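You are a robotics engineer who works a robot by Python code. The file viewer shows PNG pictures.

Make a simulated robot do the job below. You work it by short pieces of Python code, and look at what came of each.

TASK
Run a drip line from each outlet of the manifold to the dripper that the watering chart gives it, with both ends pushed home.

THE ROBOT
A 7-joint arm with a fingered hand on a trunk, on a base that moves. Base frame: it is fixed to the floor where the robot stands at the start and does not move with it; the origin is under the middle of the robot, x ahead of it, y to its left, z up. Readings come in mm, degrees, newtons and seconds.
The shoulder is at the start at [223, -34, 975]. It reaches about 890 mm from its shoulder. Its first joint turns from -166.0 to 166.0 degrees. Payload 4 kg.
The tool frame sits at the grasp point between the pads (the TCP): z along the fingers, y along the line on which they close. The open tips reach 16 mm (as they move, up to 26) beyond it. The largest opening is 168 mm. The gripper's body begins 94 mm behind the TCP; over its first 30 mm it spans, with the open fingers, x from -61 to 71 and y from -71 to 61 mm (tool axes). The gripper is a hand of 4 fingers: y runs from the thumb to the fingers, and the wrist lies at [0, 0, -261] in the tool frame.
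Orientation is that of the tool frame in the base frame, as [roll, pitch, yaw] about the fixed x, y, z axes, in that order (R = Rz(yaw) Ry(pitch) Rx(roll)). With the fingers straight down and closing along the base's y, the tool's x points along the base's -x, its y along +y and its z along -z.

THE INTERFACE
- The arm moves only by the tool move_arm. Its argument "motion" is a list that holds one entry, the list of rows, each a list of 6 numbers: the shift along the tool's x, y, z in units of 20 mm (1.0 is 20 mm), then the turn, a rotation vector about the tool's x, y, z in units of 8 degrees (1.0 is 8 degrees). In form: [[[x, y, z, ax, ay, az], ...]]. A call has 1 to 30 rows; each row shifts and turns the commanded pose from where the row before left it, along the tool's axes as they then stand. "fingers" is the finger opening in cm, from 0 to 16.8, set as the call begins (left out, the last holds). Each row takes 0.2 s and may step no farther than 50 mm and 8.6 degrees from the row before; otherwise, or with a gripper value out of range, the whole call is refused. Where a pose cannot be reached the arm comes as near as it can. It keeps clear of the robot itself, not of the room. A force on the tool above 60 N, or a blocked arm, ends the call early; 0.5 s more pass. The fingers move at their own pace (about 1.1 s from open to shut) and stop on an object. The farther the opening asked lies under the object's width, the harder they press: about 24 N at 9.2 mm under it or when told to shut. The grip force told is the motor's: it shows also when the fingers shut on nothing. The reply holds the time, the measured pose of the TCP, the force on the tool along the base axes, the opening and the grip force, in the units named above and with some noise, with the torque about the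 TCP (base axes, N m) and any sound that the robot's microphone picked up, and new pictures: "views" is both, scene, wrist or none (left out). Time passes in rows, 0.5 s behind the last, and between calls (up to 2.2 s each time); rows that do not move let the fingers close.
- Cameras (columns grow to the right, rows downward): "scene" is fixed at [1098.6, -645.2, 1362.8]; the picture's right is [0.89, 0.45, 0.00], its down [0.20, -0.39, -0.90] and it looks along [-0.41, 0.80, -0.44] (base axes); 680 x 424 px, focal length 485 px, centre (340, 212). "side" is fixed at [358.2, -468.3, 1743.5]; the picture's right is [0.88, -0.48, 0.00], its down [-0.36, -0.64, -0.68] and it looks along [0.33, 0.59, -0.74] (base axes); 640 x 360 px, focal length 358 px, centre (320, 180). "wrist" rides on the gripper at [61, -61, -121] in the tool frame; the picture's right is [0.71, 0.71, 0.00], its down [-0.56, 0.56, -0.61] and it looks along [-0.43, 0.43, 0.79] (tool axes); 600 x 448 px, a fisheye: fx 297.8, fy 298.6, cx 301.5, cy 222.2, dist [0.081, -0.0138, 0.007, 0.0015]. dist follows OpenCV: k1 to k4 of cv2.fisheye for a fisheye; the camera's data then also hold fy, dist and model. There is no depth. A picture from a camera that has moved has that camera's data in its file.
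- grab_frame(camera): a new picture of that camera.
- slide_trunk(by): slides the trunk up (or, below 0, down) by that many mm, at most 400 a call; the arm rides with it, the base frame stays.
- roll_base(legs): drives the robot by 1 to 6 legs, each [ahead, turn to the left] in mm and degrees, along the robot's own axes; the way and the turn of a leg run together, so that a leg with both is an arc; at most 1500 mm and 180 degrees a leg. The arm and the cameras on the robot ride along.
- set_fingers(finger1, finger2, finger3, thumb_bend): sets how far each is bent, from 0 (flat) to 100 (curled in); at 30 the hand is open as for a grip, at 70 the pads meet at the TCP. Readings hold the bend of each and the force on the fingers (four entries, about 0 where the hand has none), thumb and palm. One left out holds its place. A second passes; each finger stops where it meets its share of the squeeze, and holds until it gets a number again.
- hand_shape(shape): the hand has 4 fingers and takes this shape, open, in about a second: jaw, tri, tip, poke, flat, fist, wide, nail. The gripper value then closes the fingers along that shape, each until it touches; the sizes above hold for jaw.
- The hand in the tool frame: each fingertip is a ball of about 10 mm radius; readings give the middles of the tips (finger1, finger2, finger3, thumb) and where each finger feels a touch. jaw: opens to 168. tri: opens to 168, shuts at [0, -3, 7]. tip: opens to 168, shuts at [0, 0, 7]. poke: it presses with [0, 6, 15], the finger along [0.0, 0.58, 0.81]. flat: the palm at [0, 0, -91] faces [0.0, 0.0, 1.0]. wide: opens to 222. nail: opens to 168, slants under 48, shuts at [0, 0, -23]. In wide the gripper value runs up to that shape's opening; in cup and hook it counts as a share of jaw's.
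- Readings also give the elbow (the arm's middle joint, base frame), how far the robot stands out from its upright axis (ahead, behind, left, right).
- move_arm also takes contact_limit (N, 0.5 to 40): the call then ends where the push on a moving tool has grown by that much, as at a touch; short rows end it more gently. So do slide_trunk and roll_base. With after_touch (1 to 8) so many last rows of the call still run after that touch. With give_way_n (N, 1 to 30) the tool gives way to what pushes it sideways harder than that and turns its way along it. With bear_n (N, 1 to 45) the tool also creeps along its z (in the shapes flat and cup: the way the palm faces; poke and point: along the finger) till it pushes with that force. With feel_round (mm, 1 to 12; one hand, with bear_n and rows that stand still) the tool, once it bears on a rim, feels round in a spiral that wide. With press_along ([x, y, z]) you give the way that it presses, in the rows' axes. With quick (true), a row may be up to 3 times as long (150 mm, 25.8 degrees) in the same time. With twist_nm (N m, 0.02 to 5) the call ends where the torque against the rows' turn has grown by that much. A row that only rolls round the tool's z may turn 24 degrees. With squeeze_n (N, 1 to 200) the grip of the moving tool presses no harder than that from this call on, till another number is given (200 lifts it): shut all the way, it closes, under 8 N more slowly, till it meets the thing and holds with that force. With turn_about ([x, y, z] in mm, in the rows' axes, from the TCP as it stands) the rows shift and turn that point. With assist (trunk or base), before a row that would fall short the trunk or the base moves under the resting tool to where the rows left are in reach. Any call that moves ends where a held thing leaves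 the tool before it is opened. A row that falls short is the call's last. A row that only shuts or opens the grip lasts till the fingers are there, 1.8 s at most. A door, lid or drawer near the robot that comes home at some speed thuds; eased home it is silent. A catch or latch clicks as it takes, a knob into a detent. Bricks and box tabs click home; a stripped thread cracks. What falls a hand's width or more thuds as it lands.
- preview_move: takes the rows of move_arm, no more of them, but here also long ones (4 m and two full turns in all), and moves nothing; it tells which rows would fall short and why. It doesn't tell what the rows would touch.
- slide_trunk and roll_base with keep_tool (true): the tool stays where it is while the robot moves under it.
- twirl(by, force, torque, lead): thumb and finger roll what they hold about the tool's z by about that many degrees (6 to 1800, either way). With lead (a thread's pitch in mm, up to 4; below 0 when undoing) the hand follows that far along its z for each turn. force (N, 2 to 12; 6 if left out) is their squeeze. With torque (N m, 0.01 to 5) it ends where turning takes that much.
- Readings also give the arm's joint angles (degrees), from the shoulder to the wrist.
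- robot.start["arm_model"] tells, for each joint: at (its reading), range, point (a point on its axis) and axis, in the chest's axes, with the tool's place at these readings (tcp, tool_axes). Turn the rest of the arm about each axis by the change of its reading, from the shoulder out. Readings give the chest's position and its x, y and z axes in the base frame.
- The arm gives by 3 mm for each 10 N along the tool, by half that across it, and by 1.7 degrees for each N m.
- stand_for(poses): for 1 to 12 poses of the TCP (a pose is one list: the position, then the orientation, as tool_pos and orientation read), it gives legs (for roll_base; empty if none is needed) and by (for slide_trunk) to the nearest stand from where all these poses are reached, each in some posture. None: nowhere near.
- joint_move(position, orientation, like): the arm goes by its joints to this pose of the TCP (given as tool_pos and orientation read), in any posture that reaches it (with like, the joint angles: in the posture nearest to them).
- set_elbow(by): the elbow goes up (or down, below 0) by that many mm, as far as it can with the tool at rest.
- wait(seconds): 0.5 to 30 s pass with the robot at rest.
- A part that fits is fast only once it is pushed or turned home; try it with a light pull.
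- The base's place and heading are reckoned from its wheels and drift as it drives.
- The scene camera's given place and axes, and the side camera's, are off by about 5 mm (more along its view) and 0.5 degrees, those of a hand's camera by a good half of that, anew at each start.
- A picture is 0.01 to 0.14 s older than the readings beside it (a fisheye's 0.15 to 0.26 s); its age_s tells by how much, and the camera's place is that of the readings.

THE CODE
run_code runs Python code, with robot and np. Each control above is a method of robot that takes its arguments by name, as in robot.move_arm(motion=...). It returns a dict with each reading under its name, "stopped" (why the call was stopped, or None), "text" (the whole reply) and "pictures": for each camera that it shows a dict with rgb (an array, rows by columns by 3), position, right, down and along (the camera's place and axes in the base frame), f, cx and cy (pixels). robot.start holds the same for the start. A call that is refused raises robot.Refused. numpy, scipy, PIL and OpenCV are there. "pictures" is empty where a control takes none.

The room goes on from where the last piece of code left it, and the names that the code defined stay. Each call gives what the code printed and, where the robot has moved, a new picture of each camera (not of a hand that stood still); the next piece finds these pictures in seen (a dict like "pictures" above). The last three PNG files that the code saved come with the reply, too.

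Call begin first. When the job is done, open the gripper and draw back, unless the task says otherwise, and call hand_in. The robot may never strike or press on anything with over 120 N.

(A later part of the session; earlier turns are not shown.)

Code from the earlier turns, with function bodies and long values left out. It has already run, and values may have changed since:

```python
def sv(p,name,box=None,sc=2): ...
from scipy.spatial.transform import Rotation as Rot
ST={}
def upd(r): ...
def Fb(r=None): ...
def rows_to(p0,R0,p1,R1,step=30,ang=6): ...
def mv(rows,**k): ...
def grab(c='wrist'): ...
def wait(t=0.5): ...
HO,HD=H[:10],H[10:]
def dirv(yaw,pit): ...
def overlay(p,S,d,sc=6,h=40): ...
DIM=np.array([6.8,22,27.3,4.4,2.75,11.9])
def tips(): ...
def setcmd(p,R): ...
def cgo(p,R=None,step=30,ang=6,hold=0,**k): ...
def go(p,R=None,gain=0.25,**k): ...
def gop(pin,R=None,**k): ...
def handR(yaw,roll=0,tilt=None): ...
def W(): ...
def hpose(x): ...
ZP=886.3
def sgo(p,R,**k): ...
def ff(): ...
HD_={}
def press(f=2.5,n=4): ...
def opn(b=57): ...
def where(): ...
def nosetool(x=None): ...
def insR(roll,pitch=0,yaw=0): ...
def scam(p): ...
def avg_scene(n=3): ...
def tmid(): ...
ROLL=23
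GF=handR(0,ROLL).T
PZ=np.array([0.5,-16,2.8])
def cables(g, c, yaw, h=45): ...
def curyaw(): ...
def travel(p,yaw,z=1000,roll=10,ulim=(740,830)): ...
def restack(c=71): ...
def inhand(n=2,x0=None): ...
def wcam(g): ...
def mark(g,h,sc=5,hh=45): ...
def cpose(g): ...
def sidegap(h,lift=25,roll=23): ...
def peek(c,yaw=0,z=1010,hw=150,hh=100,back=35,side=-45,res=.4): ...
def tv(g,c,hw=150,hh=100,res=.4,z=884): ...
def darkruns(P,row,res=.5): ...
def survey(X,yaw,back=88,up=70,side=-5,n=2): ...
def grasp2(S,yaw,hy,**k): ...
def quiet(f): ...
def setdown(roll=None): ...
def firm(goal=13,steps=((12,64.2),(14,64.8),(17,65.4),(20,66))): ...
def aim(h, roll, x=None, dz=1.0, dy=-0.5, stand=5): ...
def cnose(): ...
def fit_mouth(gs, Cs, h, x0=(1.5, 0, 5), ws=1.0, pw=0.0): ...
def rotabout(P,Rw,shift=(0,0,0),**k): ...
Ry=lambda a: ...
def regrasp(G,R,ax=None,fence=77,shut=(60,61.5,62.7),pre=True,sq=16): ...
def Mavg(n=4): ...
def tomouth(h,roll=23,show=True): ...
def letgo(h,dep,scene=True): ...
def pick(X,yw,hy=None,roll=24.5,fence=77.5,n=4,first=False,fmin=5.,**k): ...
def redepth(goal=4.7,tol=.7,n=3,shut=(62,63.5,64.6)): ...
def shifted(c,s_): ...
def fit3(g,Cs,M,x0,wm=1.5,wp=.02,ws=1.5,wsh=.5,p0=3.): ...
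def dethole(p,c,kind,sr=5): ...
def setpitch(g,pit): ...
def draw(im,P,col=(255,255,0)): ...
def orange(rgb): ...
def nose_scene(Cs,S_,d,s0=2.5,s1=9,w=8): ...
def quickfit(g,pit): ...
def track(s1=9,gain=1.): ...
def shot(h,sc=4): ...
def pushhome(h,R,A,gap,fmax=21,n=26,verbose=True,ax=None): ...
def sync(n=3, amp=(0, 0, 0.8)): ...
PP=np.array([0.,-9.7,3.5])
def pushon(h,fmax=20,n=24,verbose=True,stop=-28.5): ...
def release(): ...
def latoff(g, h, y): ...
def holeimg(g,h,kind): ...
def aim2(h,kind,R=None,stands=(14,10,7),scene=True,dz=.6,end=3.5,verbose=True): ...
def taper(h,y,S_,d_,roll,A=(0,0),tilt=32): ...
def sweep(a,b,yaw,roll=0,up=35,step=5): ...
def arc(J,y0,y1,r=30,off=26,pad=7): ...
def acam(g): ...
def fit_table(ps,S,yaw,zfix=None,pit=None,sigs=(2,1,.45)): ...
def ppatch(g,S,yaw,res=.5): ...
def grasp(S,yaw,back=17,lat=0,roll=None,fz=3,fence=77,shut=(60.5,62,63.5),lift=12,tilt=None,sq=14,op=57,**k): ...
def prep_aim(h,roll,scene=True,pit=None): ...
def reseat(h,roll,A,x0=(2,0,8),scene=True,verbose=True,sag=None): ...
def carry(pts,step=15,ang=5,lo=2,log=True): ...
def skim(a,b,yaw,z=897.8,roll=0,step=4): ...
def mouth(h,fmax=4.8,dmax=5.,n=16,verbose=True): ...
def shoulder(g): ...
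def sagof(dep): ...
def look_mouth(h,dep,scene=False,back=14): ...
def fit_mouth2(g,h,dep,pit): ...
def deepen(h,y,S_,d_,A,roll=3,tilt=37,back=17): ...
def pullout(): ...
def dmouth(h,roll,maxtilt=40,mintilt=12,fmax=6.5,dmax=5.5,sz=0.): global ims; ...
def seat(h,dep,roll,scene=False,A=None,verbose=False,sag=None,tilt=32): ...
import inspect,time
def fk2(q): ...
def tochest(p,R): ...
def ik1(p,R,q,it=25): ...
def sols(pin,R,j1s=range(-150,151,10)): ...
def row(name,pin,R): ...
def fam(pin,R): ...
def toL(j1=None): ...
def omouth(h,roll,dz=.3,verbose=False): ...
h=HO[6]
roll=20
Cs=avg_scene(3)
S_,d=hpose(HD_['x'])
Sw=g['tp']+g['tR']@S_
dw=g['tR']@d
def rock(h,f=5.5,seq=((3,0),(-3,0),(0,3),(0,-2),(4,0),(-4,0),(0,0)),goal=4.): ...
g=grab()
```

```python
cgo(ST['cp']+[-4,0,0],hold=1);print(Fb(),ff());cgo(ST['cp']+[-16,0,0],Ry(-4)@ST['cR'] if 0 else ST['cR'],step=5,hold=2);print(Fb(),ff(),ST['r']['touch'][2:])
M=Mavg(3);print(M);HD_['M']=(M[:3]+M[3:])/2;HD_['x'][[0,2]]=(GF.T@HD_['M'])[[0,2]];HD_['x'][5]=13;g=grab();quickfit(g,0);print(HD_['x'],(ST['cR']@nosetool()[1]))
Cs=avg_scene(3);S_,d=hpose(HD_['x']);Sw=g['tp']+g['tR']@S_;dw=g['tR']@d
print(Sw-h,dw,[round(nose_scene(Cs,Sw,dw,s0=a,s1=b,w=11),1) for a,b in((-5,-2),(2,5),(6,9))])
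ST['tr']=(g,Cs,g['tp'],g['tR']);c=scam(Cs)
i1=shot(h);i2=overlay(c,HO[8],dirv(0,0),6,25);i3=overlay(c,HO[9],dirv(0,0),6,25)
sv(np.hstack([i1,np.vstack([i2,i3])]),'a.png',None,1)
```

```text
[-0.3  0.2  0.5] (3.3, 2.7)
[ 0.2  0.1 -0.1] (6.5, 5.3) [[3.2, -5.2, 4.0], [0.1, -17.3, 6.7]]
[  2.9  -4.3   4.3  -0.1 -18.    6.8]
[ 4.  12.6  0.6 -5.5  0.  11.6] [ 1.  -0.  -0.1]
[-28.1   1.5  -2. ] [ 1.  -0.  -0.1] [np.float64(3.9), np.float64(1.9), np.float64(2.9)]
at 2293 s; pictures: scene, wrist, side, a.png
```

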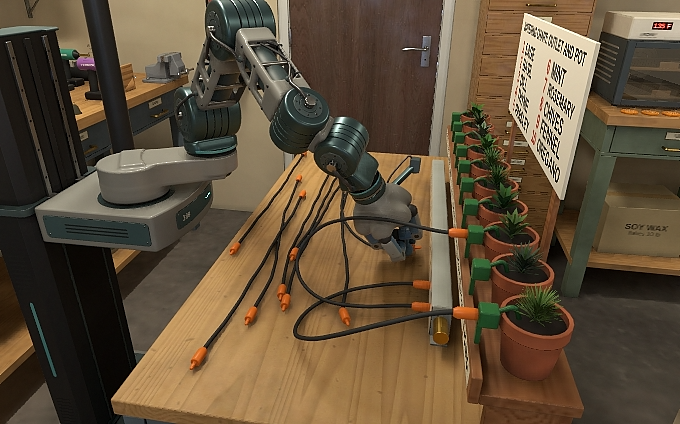

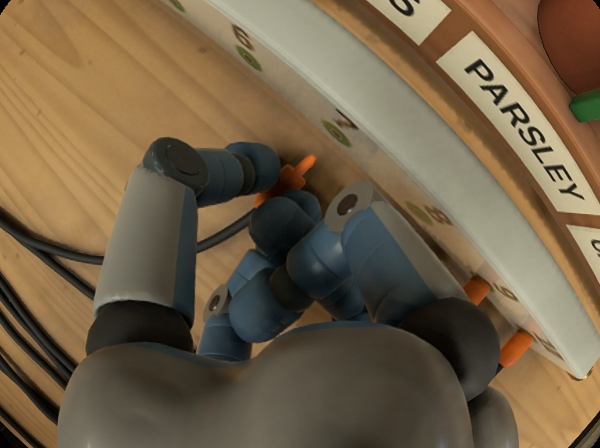

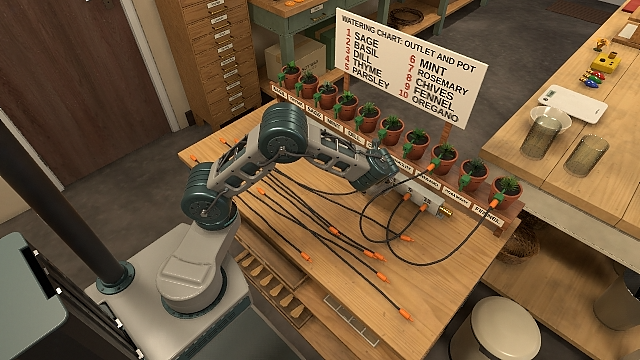

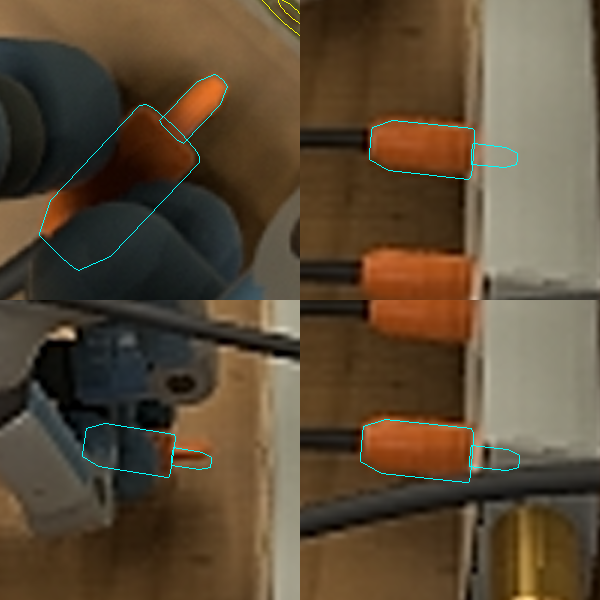

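```python
def grasp(S,yaw,back=17,lat=0,roll=None,fz=3,fence=77,shut=(60.5,62,63.5),lift=12,tilt=None,sq=14,op=57,**k):
    roll=ROLL if roll is None else roll
    R=handR(yaw,roll,tilt);d=dirv(yaw,0);G=S-back*d+lat*np.array([-d[1],d[0],0])
    sgo([G[0],G[1],915],R,squeeze_n=sq)
    upd(robot.set_fingers(finger3=fence,thumb_bend=op));t0=tips()[2]
    sgo([G[0],G[1],898],R)
    quiet(lambda:gop([G[0],G[1],884],R,step=2,contact_limit=2,gain=0));wait(.5)
    press(fz);a=(Fb()[2].round(1),ff(),W()[:,2].round(1))
    if W()[0,2]>892.5 or ff()[0]<.5: print('too high',a);where();go(ST['cp']+[0,0,25]);return False
    zs=[]
    for b in shut:
        if b>op: upd(robot.set_fingers(thumb_bend=b));zs.append(ST['p'][2])
    b_=(Fb()[2].round(1),ff(),W()[:,2].round(1));ST['gz']=(np.mean(zs),ST['R'].copy(),ST['cp'].copy(),Fb()[2])
    r=go(ST['cp']+[0,0,lift],gain=0,step=4);wait(.5);print('down',*a,'shut',*b_,'up',ff(),ST['r']['bend'][2:])
    if min(ff())<1.5: print('no hold');return False
    return True
def x2bench():
    z,R,_,_=ST['gz'];x=HD_['x'];Q=R@GF;return (ZP-z-Q[2,0]*x[0]-Q[2,1]*x[1])/Q[2,2]
def scenecheck(h):
    g=grab();Cs=avg_scene(3);S_,d=hpose(HD_['x']);p_,R_=cpose(g);tp=(p_+g['tp'])/2;Sw=tp+g['tR']@S_;dw=g['tR']@d
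    print('  scene dz',[round(nose_scene(Cs,Sw,dw,s0=a,s1=b,w=11),1) for a,b in((-5,-2),(2,5),(6,9))],'dir',np.degrees(dw[1:]));ST['tr']=(g,Cs,tp,g['tR']);return shot(h)
sgo([835,h[1],900],handR(0,24.5),step=10,ang=3);setdown()
ok=pick(np.array([850,h[1],ZP]),0,-4,n=2);print(ok)
if ok:
    inhand(2);print('x2 bench',x2bench());HD_['x'][4]=0;i1=scenecheck(h);sv(i1,'a.png',None,1)
```

```text
Traceback (most recent call last):
  File "code114", line 5, in pick
    if i or not first: X,yw=quiet(lambda:find(X,yw,n=1))
                            ~~~~~^^^^^^^^^^^^^^^^^^^^^^^
  File "code95", line 8, in quiet
    with contextlib.redirect_stdout(io.StringIO()): return f()
                                                           ~^^
  File "code114", line 5, in <lambda>
    if i or not first: X,yw=quiet(lambda:find(X,yw,n=1))
                                         ~~~~^^^^^^^^^^
  File "code43", line 16, in find
    x,e=fit_table([g],b[1]+11*d,yaw,zfix=ZP,sigs=(3,1.5,.45));ST['g']=g
                      ~^^^
TypeError: 'NoneType' object is not subscriptable
at 2299 s; pictures: scene, wrist, side
```

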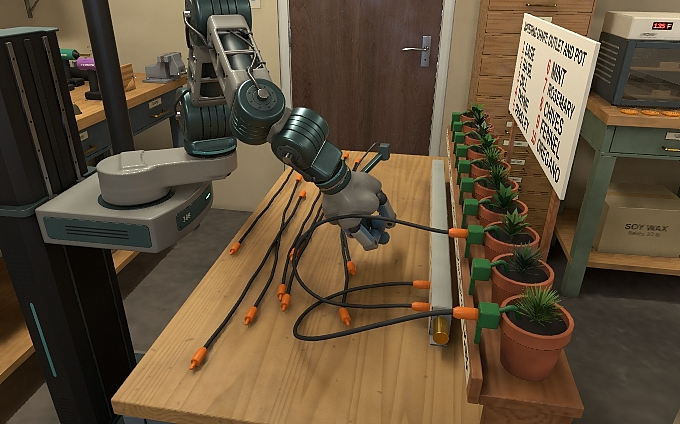

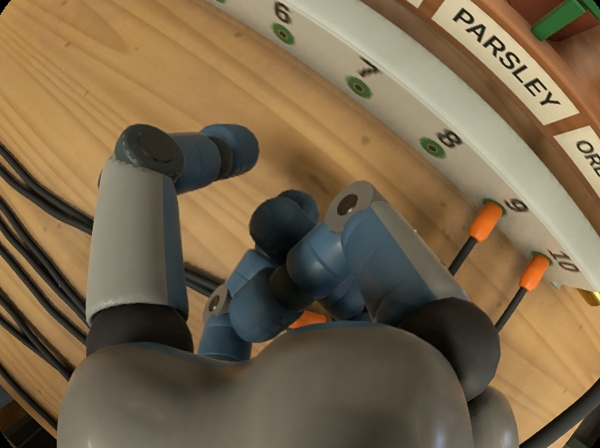

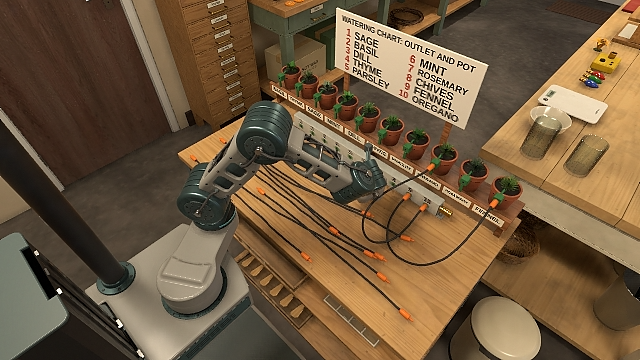

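```python
g2=peek([770,-175],yaw=-55,z=975,back=85,side=-15);i2=tv(g2,[740,-150],150,90,.4)
sv(i2,'a.png',None,1)
```

```text
at 2304 s; pictures: scene, wrist, side, a.png
```

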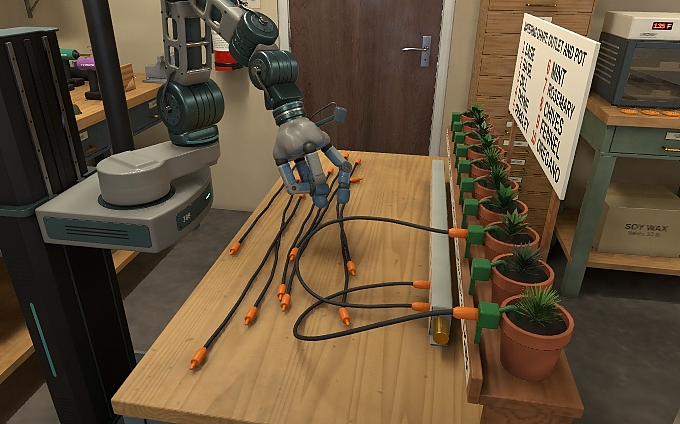

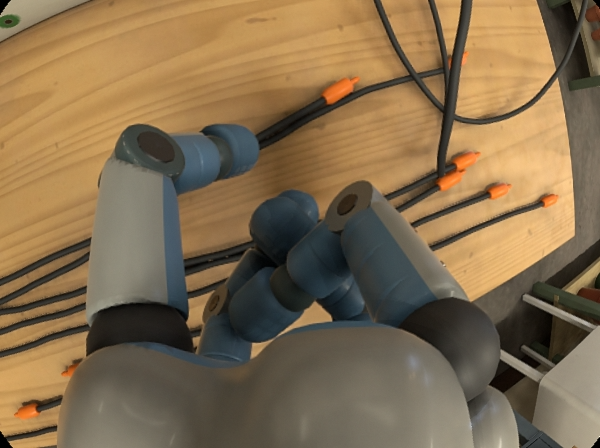

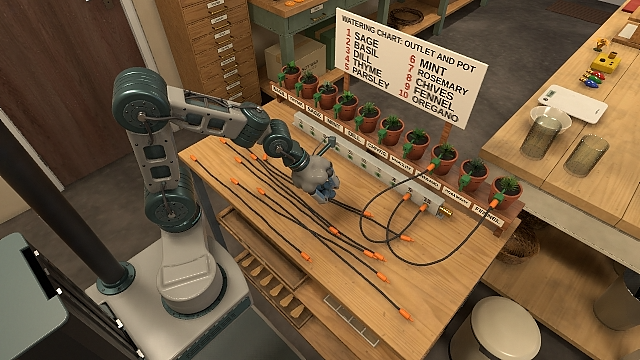

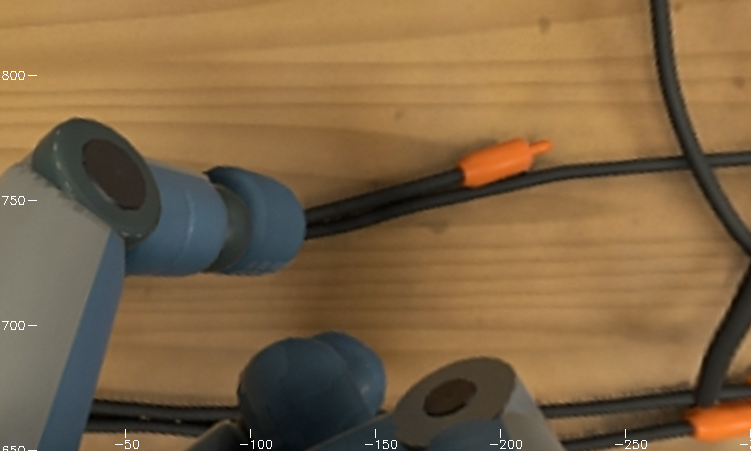

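```python
def sweep(a,b,yaw,roll=0,up=35,step=5):
    R=handR(yaw,roll);t=tips()[3]
    go(np.r_[a,max(935,min(W()[1,2],975))]-R@t,R);go(np.r_[a,899]-R@t,R);quiet(lambda:go(np.r_[a,885]-R@t,R,step=2,contact_limit=1.5,gain=0));z=min((ST['cp']+R@t)[2]+.3,894);print('thumb z',W()[1,2].round(1),round(z,1))
    for q in list(np.atleast_2d(b))+[None]:
        T=np.r_[q,z]-R@t if q is not None else ST['cp']+[0,0,up]
        for i in range(3):
            r=quiet(lambda:cgo(T,R,step=step if q is not None else 15))
            if not r['stopped']: break
            if 'held thing' not in r['stopped']: raise Exception(r['stopped'])
sweep([778,-237],[[745,-233],[733,-200],[718,-135]],-80)
S,yw,hy=survey([769,-211],-72,up=60);sv(ST['P'],'a.png',None,1)
```

```text
thumb z 893.1 892.1
survey [ 752.5 -211.6  886.3] -73.7 0.12 cable {33: np.float64(0.2), 43: np.float64(0.5), 53: np.float64(1.0), 63: np.float64(1.2), 73: np.float64(1.5)} hand yaw -73.7
at 2321 s; pictures: scene, wrist, side, a.png
```

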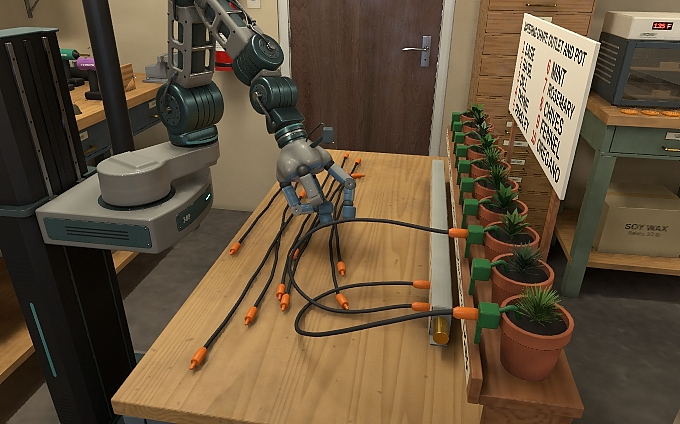

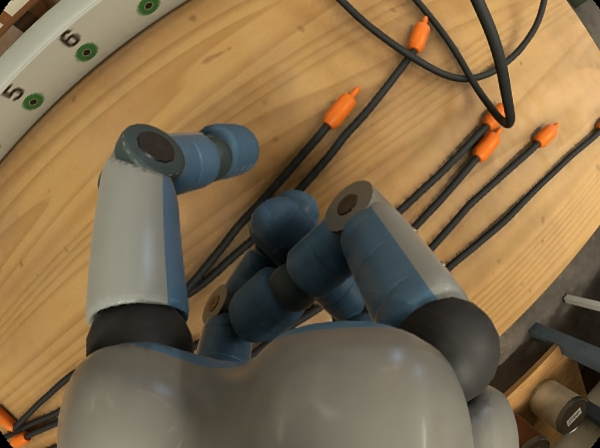

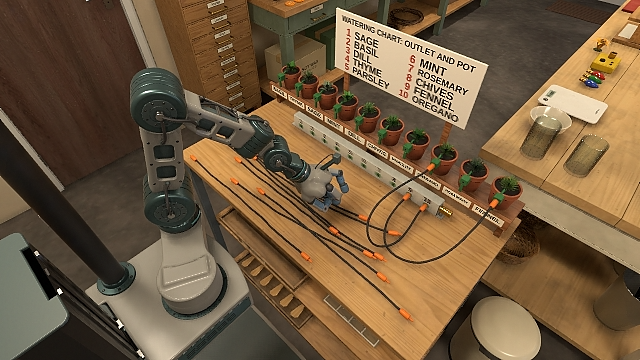

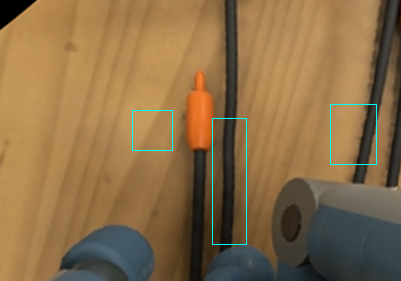

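```python
def rel(S,yw,pts): d=dirv(yw,0)[:2];l=np.array([-d[1],d[0]]);return [S[:2]+a*d+b*l for a,b in pts]
p=rel(S,yw,[(26,0),(21,-14),(0,-21),(-45,-21),(-62,-8),(-80,-6)])
sweep(p[0],p[1:],-80)
S,yw,hy=survey(S,yw,up=60);sv(ST['P'],'a.png',None,1)
```

```text
thumb z 892.5 892.1
survey [ 742.9 -213.3  886.3] -74.2 0.1 cable {33: np.float64(0.2), 43: np.float64(1.2), 53: np.float64(2.0), 63: np.float64(2.5), 73: np.float64(3.5)} hand yaw -74.2
at 2337 s; pictures: scene, wrist, side, a.png
```

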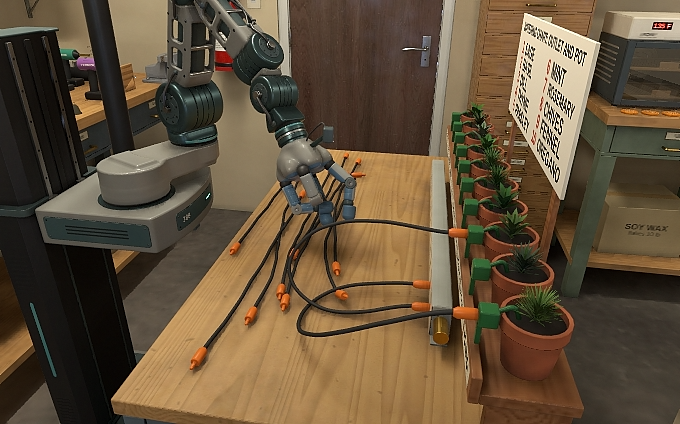

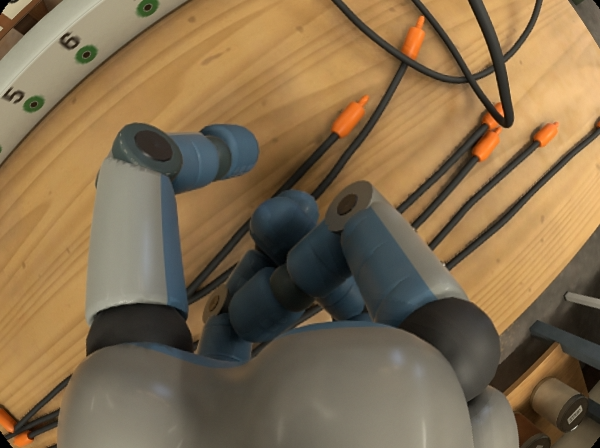

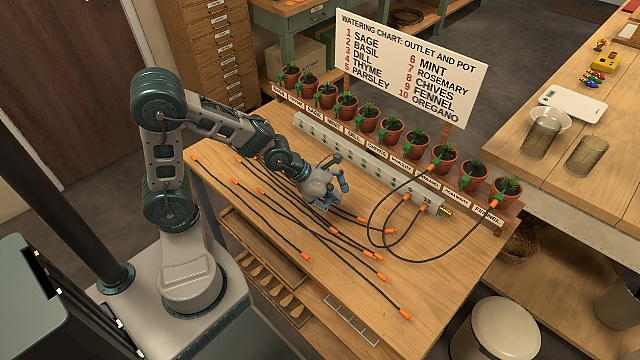

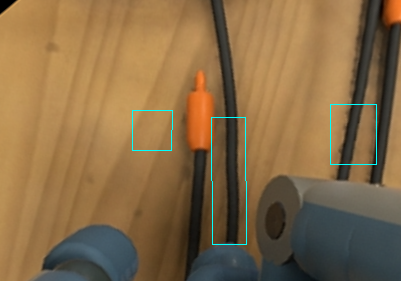

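```python
p=rel(S,yw,[(-50,-8.5),(-45,5),(-35,22)])
sweep(p[0],p[1:],-80)
S,yw,hy=survey(S+[18,3,0],yw+5,up=60);sv(ST['P'],'a.png',None,1)
```

```text
thumb z 891.0 892.0
survey [ 767.9 -194.5  886.3] -7.5 0.27 cable {} hand yaw -7.5
at 2350 s; pictures: scene, wrist, side, a.png
```

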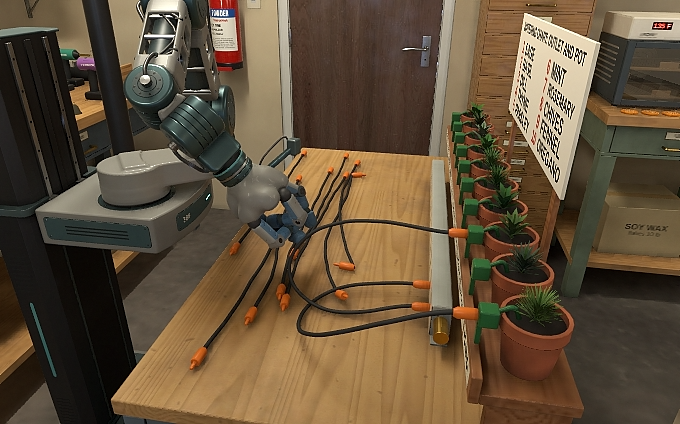

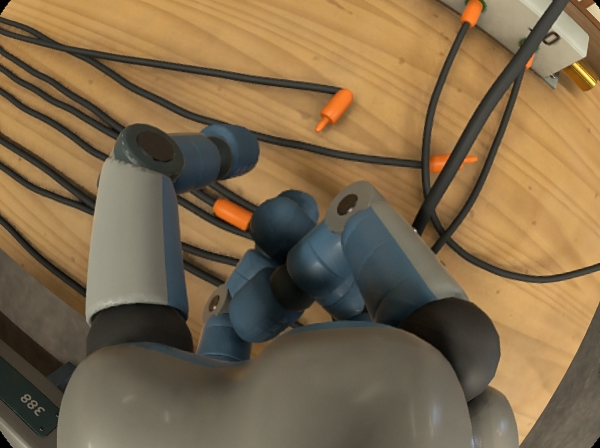

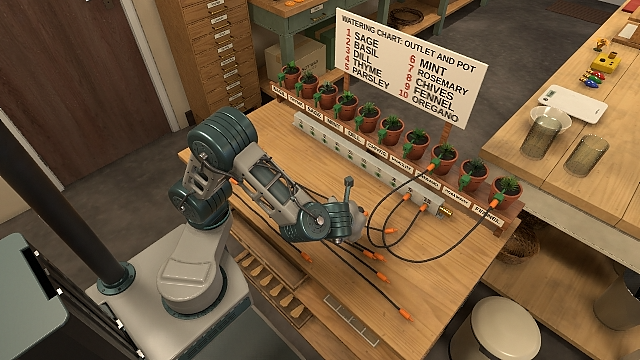

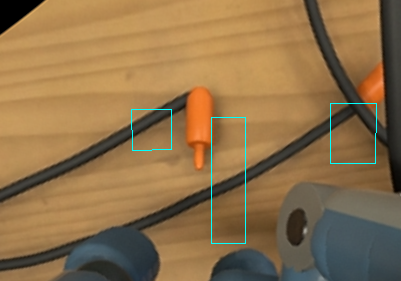

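```python
travel(np.array([730,-160]),-70,z=950,roll=5)
pts=arc([768,-194],-188,-70);sweep(pts[0],pts[1:],-80)
S,yw,hy=survey([776,-220],-72,up=60);sv(ST['P'],'a.png',None,1)
```

```text
thumb z 891.5 891.9
STOPPED stopped in row 2: the held thing left the tool; the commanded pose is now the measured one
Traceback (most recent call last):
  File "code183", line 3, in <module>
    S,yw,hy=survey([776,-220],-72,up=60);sv(ST['P'],'a.png',None,1)
            ~~~~~~^^^^^^^^^^^^^^^^^^^^^^
  File "code92", line 15, in survey
    x,e=fit_table([g],b[1]+11*d,yaw,zfix=ZP,sigs=(3,1.5,.45));dd=np.linalg.norm(x[:2]-X[:2]);dy=abs(x[3]-yaw);X,yaw=x[:3],x[3]
                      ~^^^
TypeError: 'NoneType' object is not subscriptable
at 2366 s; pictures: scene, wrist, side
```

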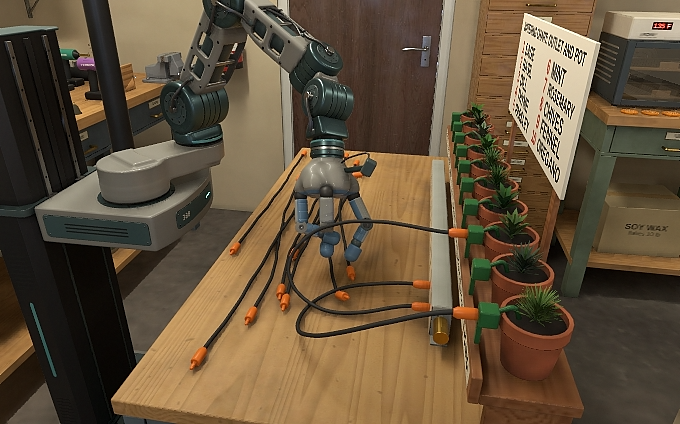

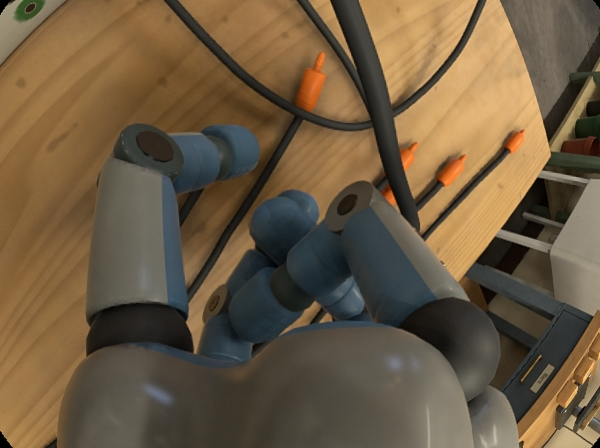

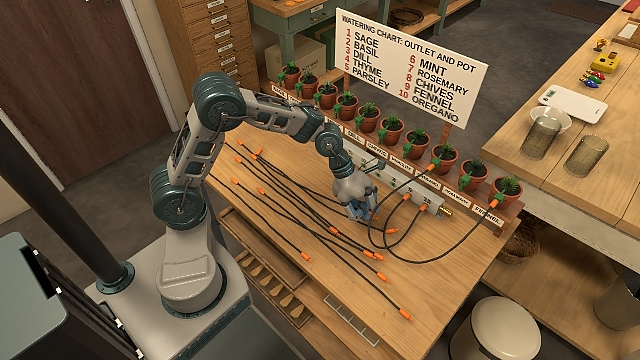

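```python
def cgo(p,R=None,step=30,ang=6,hold=0,**k):
    R=ST['cR'] if R is None else R;p=np.array(p,float);empty=ST['r']['bend'][3]<59.5 and min(ff())<1.5
    for t_ in range(3):
        rows=rows_to(ST['cp'],ST['cR'],p,R,step,ang)+[[0.]*6]*hold
        for i in range(0,len(rows),30):
            r=mv(rows[i:i+30],**k)
            if r['stopped']: break
        if r['stopped'] and 'held thing' in r['stopped'] and empty: setcmd(ST['p'],ST['R']);continue
        break
    if r['stopped']:
        a=ST['cp'];d=p-a;t=np.clip((ST['p']-a)@d/max(d@d,1e-9),0,1)
        setcmd(a+t*d,ST['cR']@Rot.from_rotvec(t*Rot.from_matrix(ST['cR'].T@R).as_rotvec()).as_matrix())
    else: setcmd(p,R)
    return r
setcmd(ST['p'],ST['R'])
S,yw,hy=survey([772,-220],-75,up=60);sv(ST['P'],'a.png',None,1)
```

```text
survey [ 770.2 -222.7  886.3] -72.2 0.12 cable {33: np.float64(0.8), 43: np.float64(1.0), 53: np.float64(1.5), 63: np.float64(2.0), 73: np.float64(2.0)} hand yaw -72.2
at 2368 s; pictures: scene, wrist, side, a.png
```

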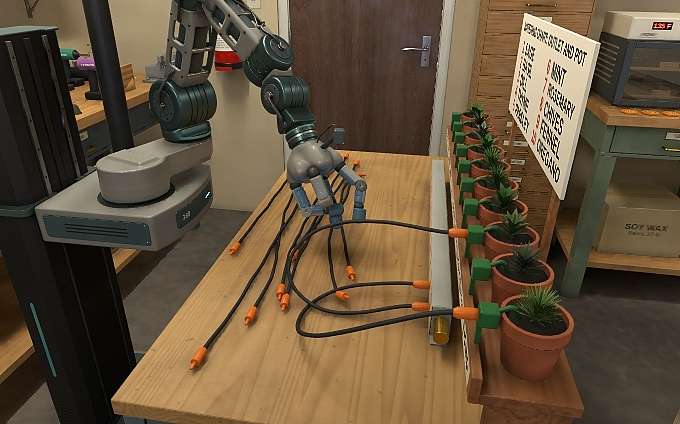

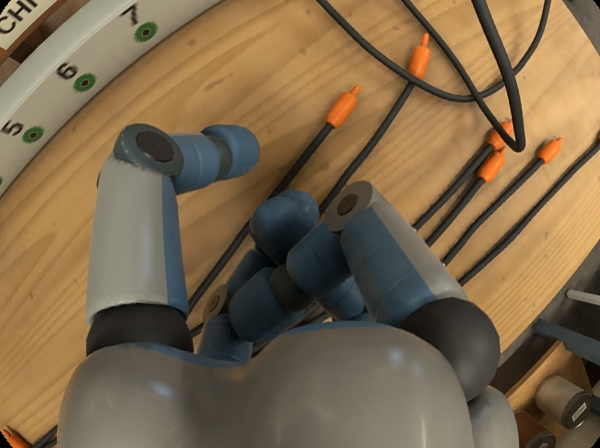

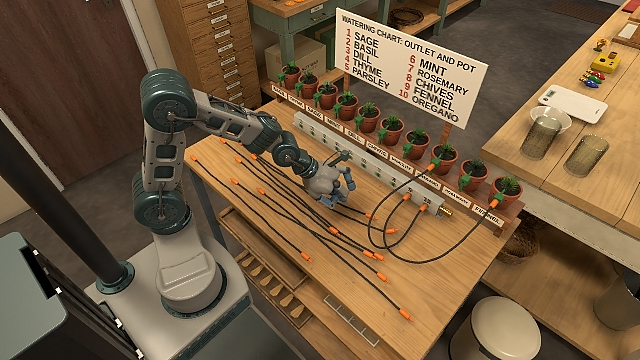

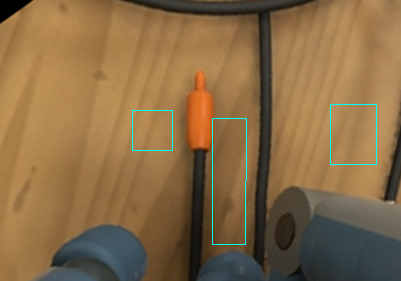

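```python
ok=pick(S,yw,yw-3,op=57,lat=0,n=2);print(ok)
if ok:
    inhand(2);xb=x2bench();print('x2 bench',xb);HD_['x'][4]=0;i0=scenecheck(h)
    carry([([770,-190,905],-70,24),([785,-155,908],-45,22),([815,-135,906],-20,20),([856,h[1],904],0,20)],log=False)
    M=Mavg(3);print(M,ff());HD_['M']=(M[:3]+M[3:])/2;HD_['x'][[0,2]]=(GF.T@HD_['M'])[[0,2]];quickfit(grab(),0);print(HD_['x'])
    i1=scenecheck(h);sv(np.hstack([i0,i1]),'a.png',None,1)
```

```text
down 2.7 (4.5, 0.0) [891.3 896.8] shut 5.5 (7.5, 12.0) [893.1 891.8] up (8.1, 6.2) [77.0, 64.0]
   hold [  0.2  -4.8  -0.7  -0.2 -17.8   8.2] (8.0, 6.2)
True
in hand [ 1.9 12.5  1.8 -0.7 -0.4 17.9] 0.14 M [  0.1 -11.8   3.6] nose [31.7 12.1  1.6] ff (7.9, 6.2)
x2 bench 0.34951766711750387
  scene dz [np.float64(0.1), np.float64(3.1), np.float64(4.7)] dir [-55.5   0.1]
[  1.1  -4.9  -1.1  -0.1 -18.    7. ] (7.2, 5.5)
[ 1.9 12.   2.4 -1.9  0.  17.9]
  scene dz [np.float64(-0.1), np.float64(-1.4), np.float64(-1.0)] dir [-1.8  0.5]
at 2390 s; pictures: scene, wrist, side, a.png
```

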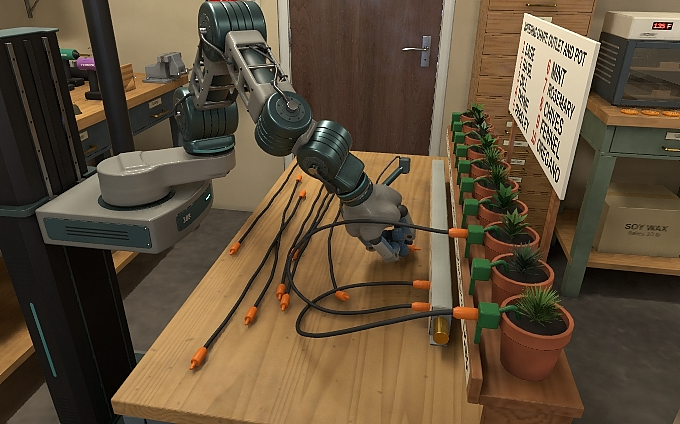

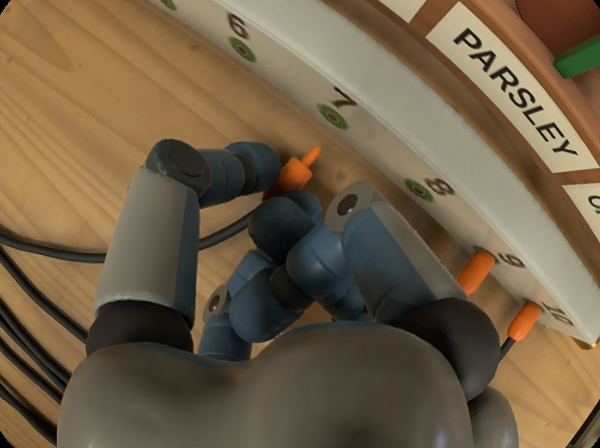

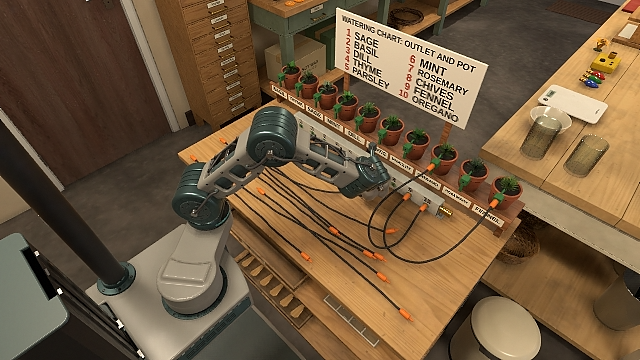

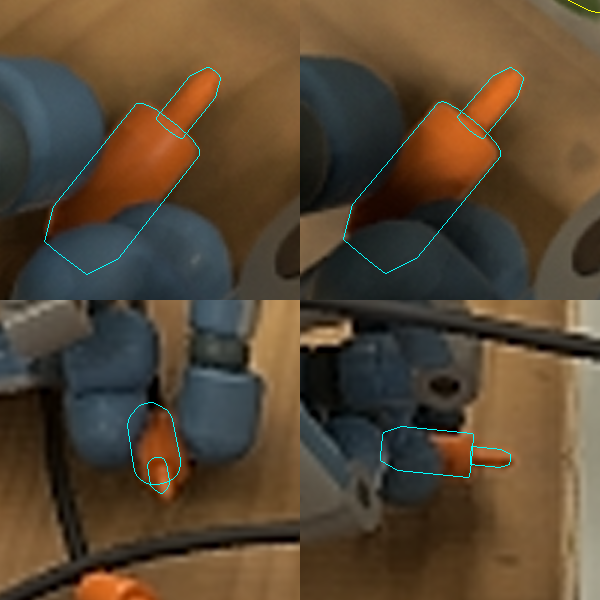

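```python
def zscene(n=3):
    g=grab();Cs=avg_scene(n);S_,d=hpose(HD_['x']);p_,R_=cpose(g);tp=(p_+g['tp'])/2;ST['tr']=(g,Cs,tp,g['tR'])
    return nose_scene(Cs,tp+g['tR']@S_,g['tR']@d,s0=2.5,s1=9,w=8)
def mouth(h,fmax=4.8,dmax=5.,n=18,verbose=True):
    log=[];slip=0;x5=HD_['x'][5];c=ST['cp'].copy();k=0;wz=[.8,-.6,1.5,-1.2,2.,0];wy=[0,.5,0,-.5,0,0]
    for i in range(n):
        d=cnose()[0]-h[0];F=Fb();w=np.zeros(3)
        if d>0 and abs(F[1])>.6: c[1]+=np.clip(F[1]*.3,-.5,.5)
        if F[0]<-3.: w=np.array([0,wy[k%6],wz[k%6]]);k+=1
        c[0]+=2 if d<-2.5 else (.9 if F[0]>-fmax+1.2 else (.3 if F[0]>-fmax else -.2))
        r=cgo(c+w,hold=3);F=Fb();d=cnose()-h
        if r['stopped']: setcmd(ST['p'],ST['R'])
        if F[0]<-2. and min(ff())>1: slip=x5-shoulder(grab())
        dep=d[0]+F[0]*.4-slip
        if d[0]>-1: log.append('%.1f/%.1f/%+.1f(%+.1f)'%(dep,-F[0],F[2],w[2]))
        if k>=6 or dep>dmax or min(ff())<2 or slip>2.5 or r['stopped']: break
    print('  mouth',' '.join(log),'| lat',d[1:],'slip',round(slip,1),'F',F,ff());return dep
def omouth(h,roll,dz=0.,verbose=False,scene=True,x2=None):
    R=prep_aim(h,roll,scene=False,pit=0)
    if scene: z=zscene();print('  scene dz',round(z,1));HD_['x'][2]+=np.clip(z,-3.5,1.5)
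    else: HD_['x'][2]+=-1.3 if x2 is None else x2
    aim2(h,'o',R,scene=False,dz=dz,verbose=verbose);dep=mouth(h);A=(cnose()-h)[1:];print('  E',ST['E'],'A',A);return dep,A
dep,A=omouth(h,20,verbose=True)
g=grab();ST['tr']=(g,grab('scene'),g['tp'],g['tR']);sv(shot(h),'a.png',None,1)
```

```text
x [ 1.7 12.   2.3 -1.8  0.  18.1] tilt 29.3
  scene dz -1.1
   aim 14 match 0.94 hole-nose [12.5  0.6] H-h [-0.7  0.5  0.5] x [ 1.7 12.   1.2 -2.1  0.  18.4] dir [-0.3  0. ] (7.0, 5.4)
   aim 10 match 0.93 hole-nose [10.  0.] H-h [-0.3  0.3  0.5] x [ 1.7 11.9  1.2 -2.6  0.  18.5] dir [-0.8  0. ] (6.8, 5.0)
   aim 7 match 0.91 hole-nose [ 6.8 -0.2] H-h [-0.1  0.1  0. ] x [ 1.7 11.9  1.2 -3.6  0.  18.5] dir [-1.8  0.1] (6.3, 5.0)
  mouth -0.6/0.1/-0.2(+0.0) 0.4/-0.1/-0.4(+0.0) 0.7/1.1/-0.2(+0.0) -0.4/3.1/-0.5(+0.0) -0.9/4.4/-0.7(+0.8) -0.9/3.6/-0.5(-0.6) | lat [ 0.7 -0.6] slip 2.8 F [-3.6  0.9 -0.5] (6.0, 4.6)
  E [ 0.1 -0.1 -0. ] A [ 0.7 -0.6]
at 2402 s; pictures: scene, wrist, side, a.png
```

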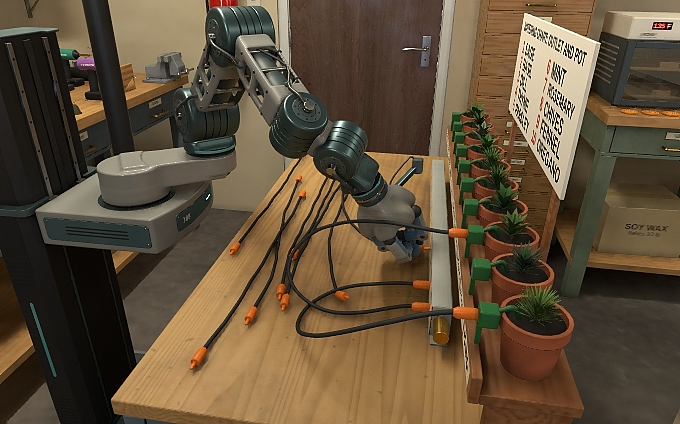

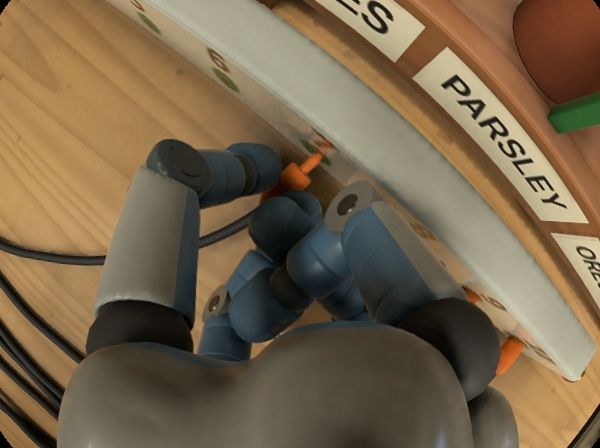

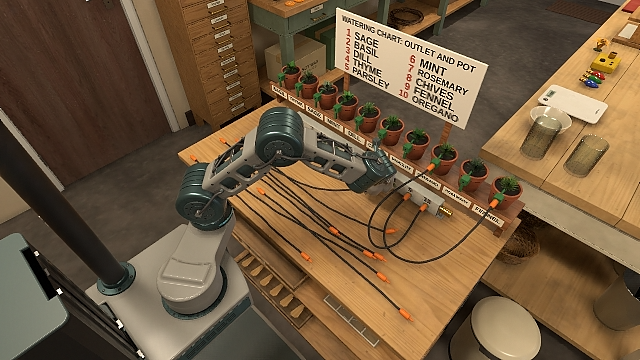

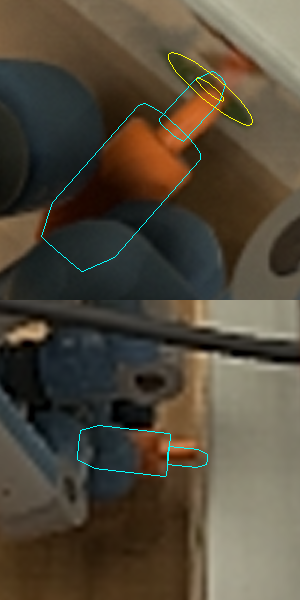

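```python
cgo(ST['cp']+[-16,0,0],step=5,hold=2);print(Fb(),ff())
for i in range(3):
    M=Mavg(2);HD_['M']=(M[:3]+M[3:])/2;HD_['x'][[0,2]]=(GF.T@HD_['M'])[[0,2]];HD_['x'][2]-=1.7;quickfit(grab(),0)
    print(M,HD_['x'],[round(zscene(1),1) for k in range(4)],np.round(ST['p']-ST['cp'],1),(ST['cp']+ST['cR']@nosetool()[0])-h)
sv(shot(h),'a.png',None,1)
```

```text
[ 0.3  0.  -0.2] (5.4, 3.7)
[  1.2  -4.   -1.8   0.5 -15.8   8.1] [ 2.3 11.3  0.1 -3.5  0.  16.4] [np.float64(-0.3), np.float64(-0.3), np.float64(-0.2), np.float64(-0.2)] [-0.1 -0.7 -0.1] [-14.3   0.3  -1.6]
[  1.2  -4.5  -1.9  -0.2 -16.1   7.8] [ 1.9 11.3  0.2 -3.4  0.  16.7] [np.float64(-0.4), np.float64(-0.4), np.float64(-0.4), np.float64(-0.4)] [-0.1 -0.7 -0.1] [-14.3   0.3  -1.5]
[  1.3  -3.4  -2.2   0.3 -16.    7.7] [ 2.1 11.2  0.3 -3.4  0.  16.5] [np.float64(-0.4), np.float64(-0.4), np.float64(-0.5), np.float64(-0.4)] [-0.1 -0.7 -0.1] [-14.3   0.3  -1.4]
at 2406 s; pictures: scene, wrist, side, a.png
```

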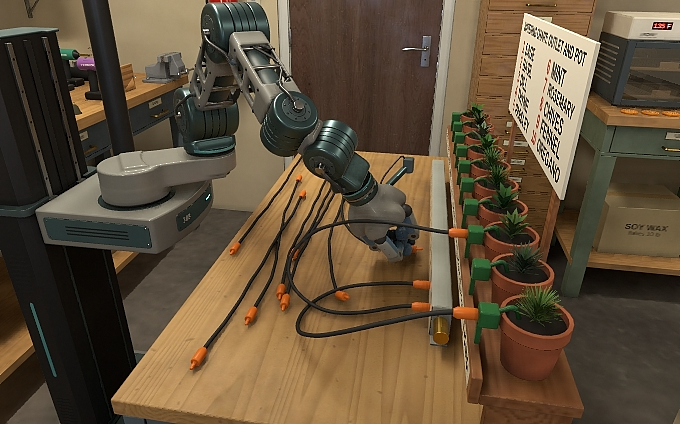

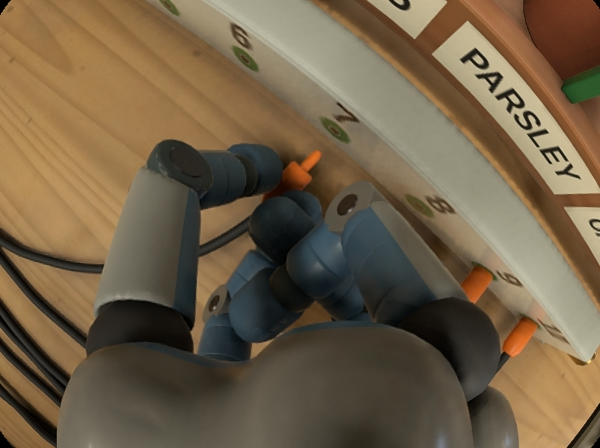

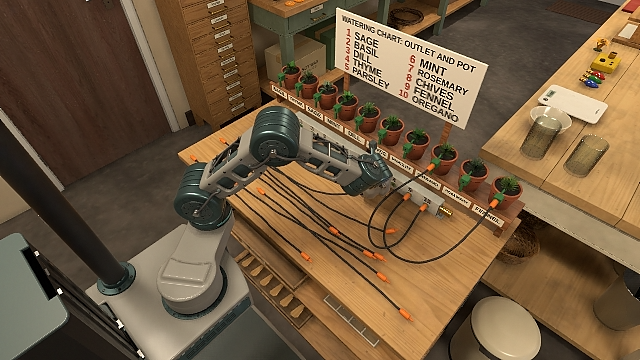

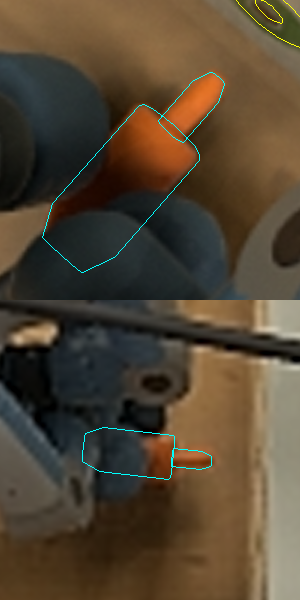

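```python
def enter(h,zs=(0,1.4,-1.4,2.8,-2.8),lead=.3,scene=False):
    for k,z in enumerate(zs):
        y0=nosetool()[0].copy()
        if scene: track()
        else: quickfit(grab(),HD_['x'][4])
        dy=(ST['cR']@(nosetool()[0]-y0))[1]
        e=h+[-1.2,-np.clip(dy,-.6,.6)*.7,z]-cnose();cgo(ST['cp']+e,step=5,hold=0);F0=Fb()
        r=cgo(ST['cp']+[3.9,0,0],step=2,hold=2);F=Fb()
        x5=HD_['x'][5];slip=x5-shoulder(grab());dep=cnose()[0]-h[0]+F[0]*.4-slip
        print('   probe z',z,'dy',round(dy,1),'dep',round(dep,1),'slip',round(slip,1),F,ff())
        if min(ff())<1.5 or r['stopped']: return False
        if -F[0]<1.7 and dep>1.2: return True
        cgo(ST['cp']+[-5,0,0],hold=1)
    return False
HD_['x'][2]-=.4
R=insR(20,pitch=0,yaw=1.5);aim2(h,'o',R,stands=(11,7),scene=False,dz=0,verbose=True)
if enter(h): dep=mouth(h)
g=grab();ST['tr']=(g,grab('scene'),g['tp'],g['tR']);sv(shot(h),'a.png',None,1)
```

```text
aim 11 match 0.95 hole-nose [10.7 -0.7] H-h [-0.3 -0.8 -0.7] x [ 2.1 11.3 -0.1 -3.8  0.  16.8] dir [1.1 0. ] (5.3, 3.8)
STOPPED stopped in row 3: the held thing left the tool; the commanded pose is now the measured one
   aim 7 match 0.95 hole-nose [27.8 -4.1] H-h [-0.1  0.3 -0.6] x [ 2.1 12.5 -0.1 30.   0.  -2. ] dir [32.7 -1.7] (0.1, 0.1)
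   probe z 0 dy 2.2 dep -0.4 slip 0.0 [-7.7  0.4 -0.2] (0.0, 7.9)
at 2411 s; pictures: scene, wrist, side, a.png
```

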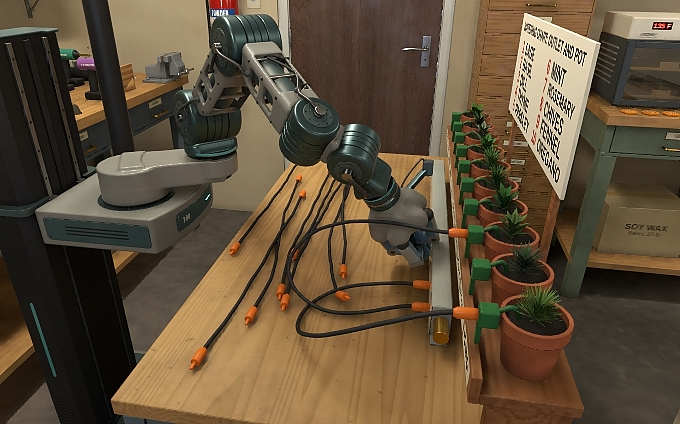

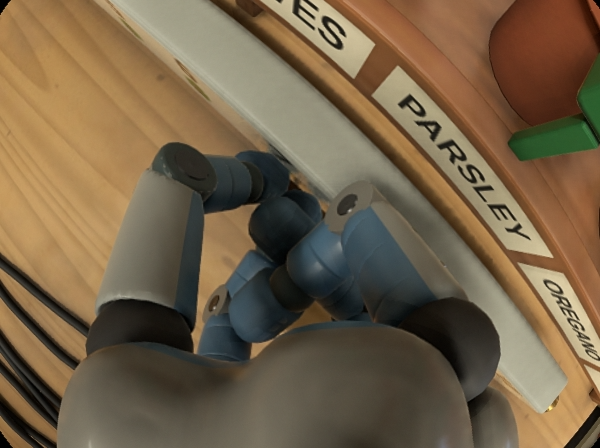

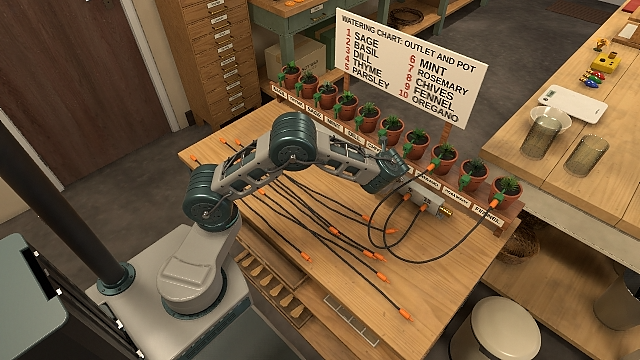

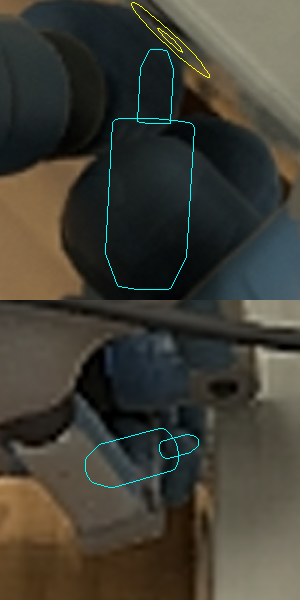

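```python
cgo(ST['cp']+[-25,0,8],step=8);opn(57);go(ST['cp']+[-30,0,45])
t0=time.time();g=grab();t1=time.time();HD_['x']=np.array([2,12.3,.5,-1,0,17.]);quickfit(g,0);t2=time.time();dethole(wcam(g),h,'o');t3=time.time();Cs=grab('scene');t4=time.time();cpose(g);t5=time.time();print(t1-t0,t2-t1,t3-t2,t4-t3,t5-t4)
g2=peek([750,-215],yaw=-60,z=975,back=85,side=-15);i2=tv(g2,[730,-170],150,90,.4);sv(i2,'a.png',None,1)
```

```text
1.511457920074463 0.16886687278747559 0.017879247665405273 0.7983379364013672 0.0001323223114013672
at 2420 s; pictures: scene, wrist, side, a.png
```

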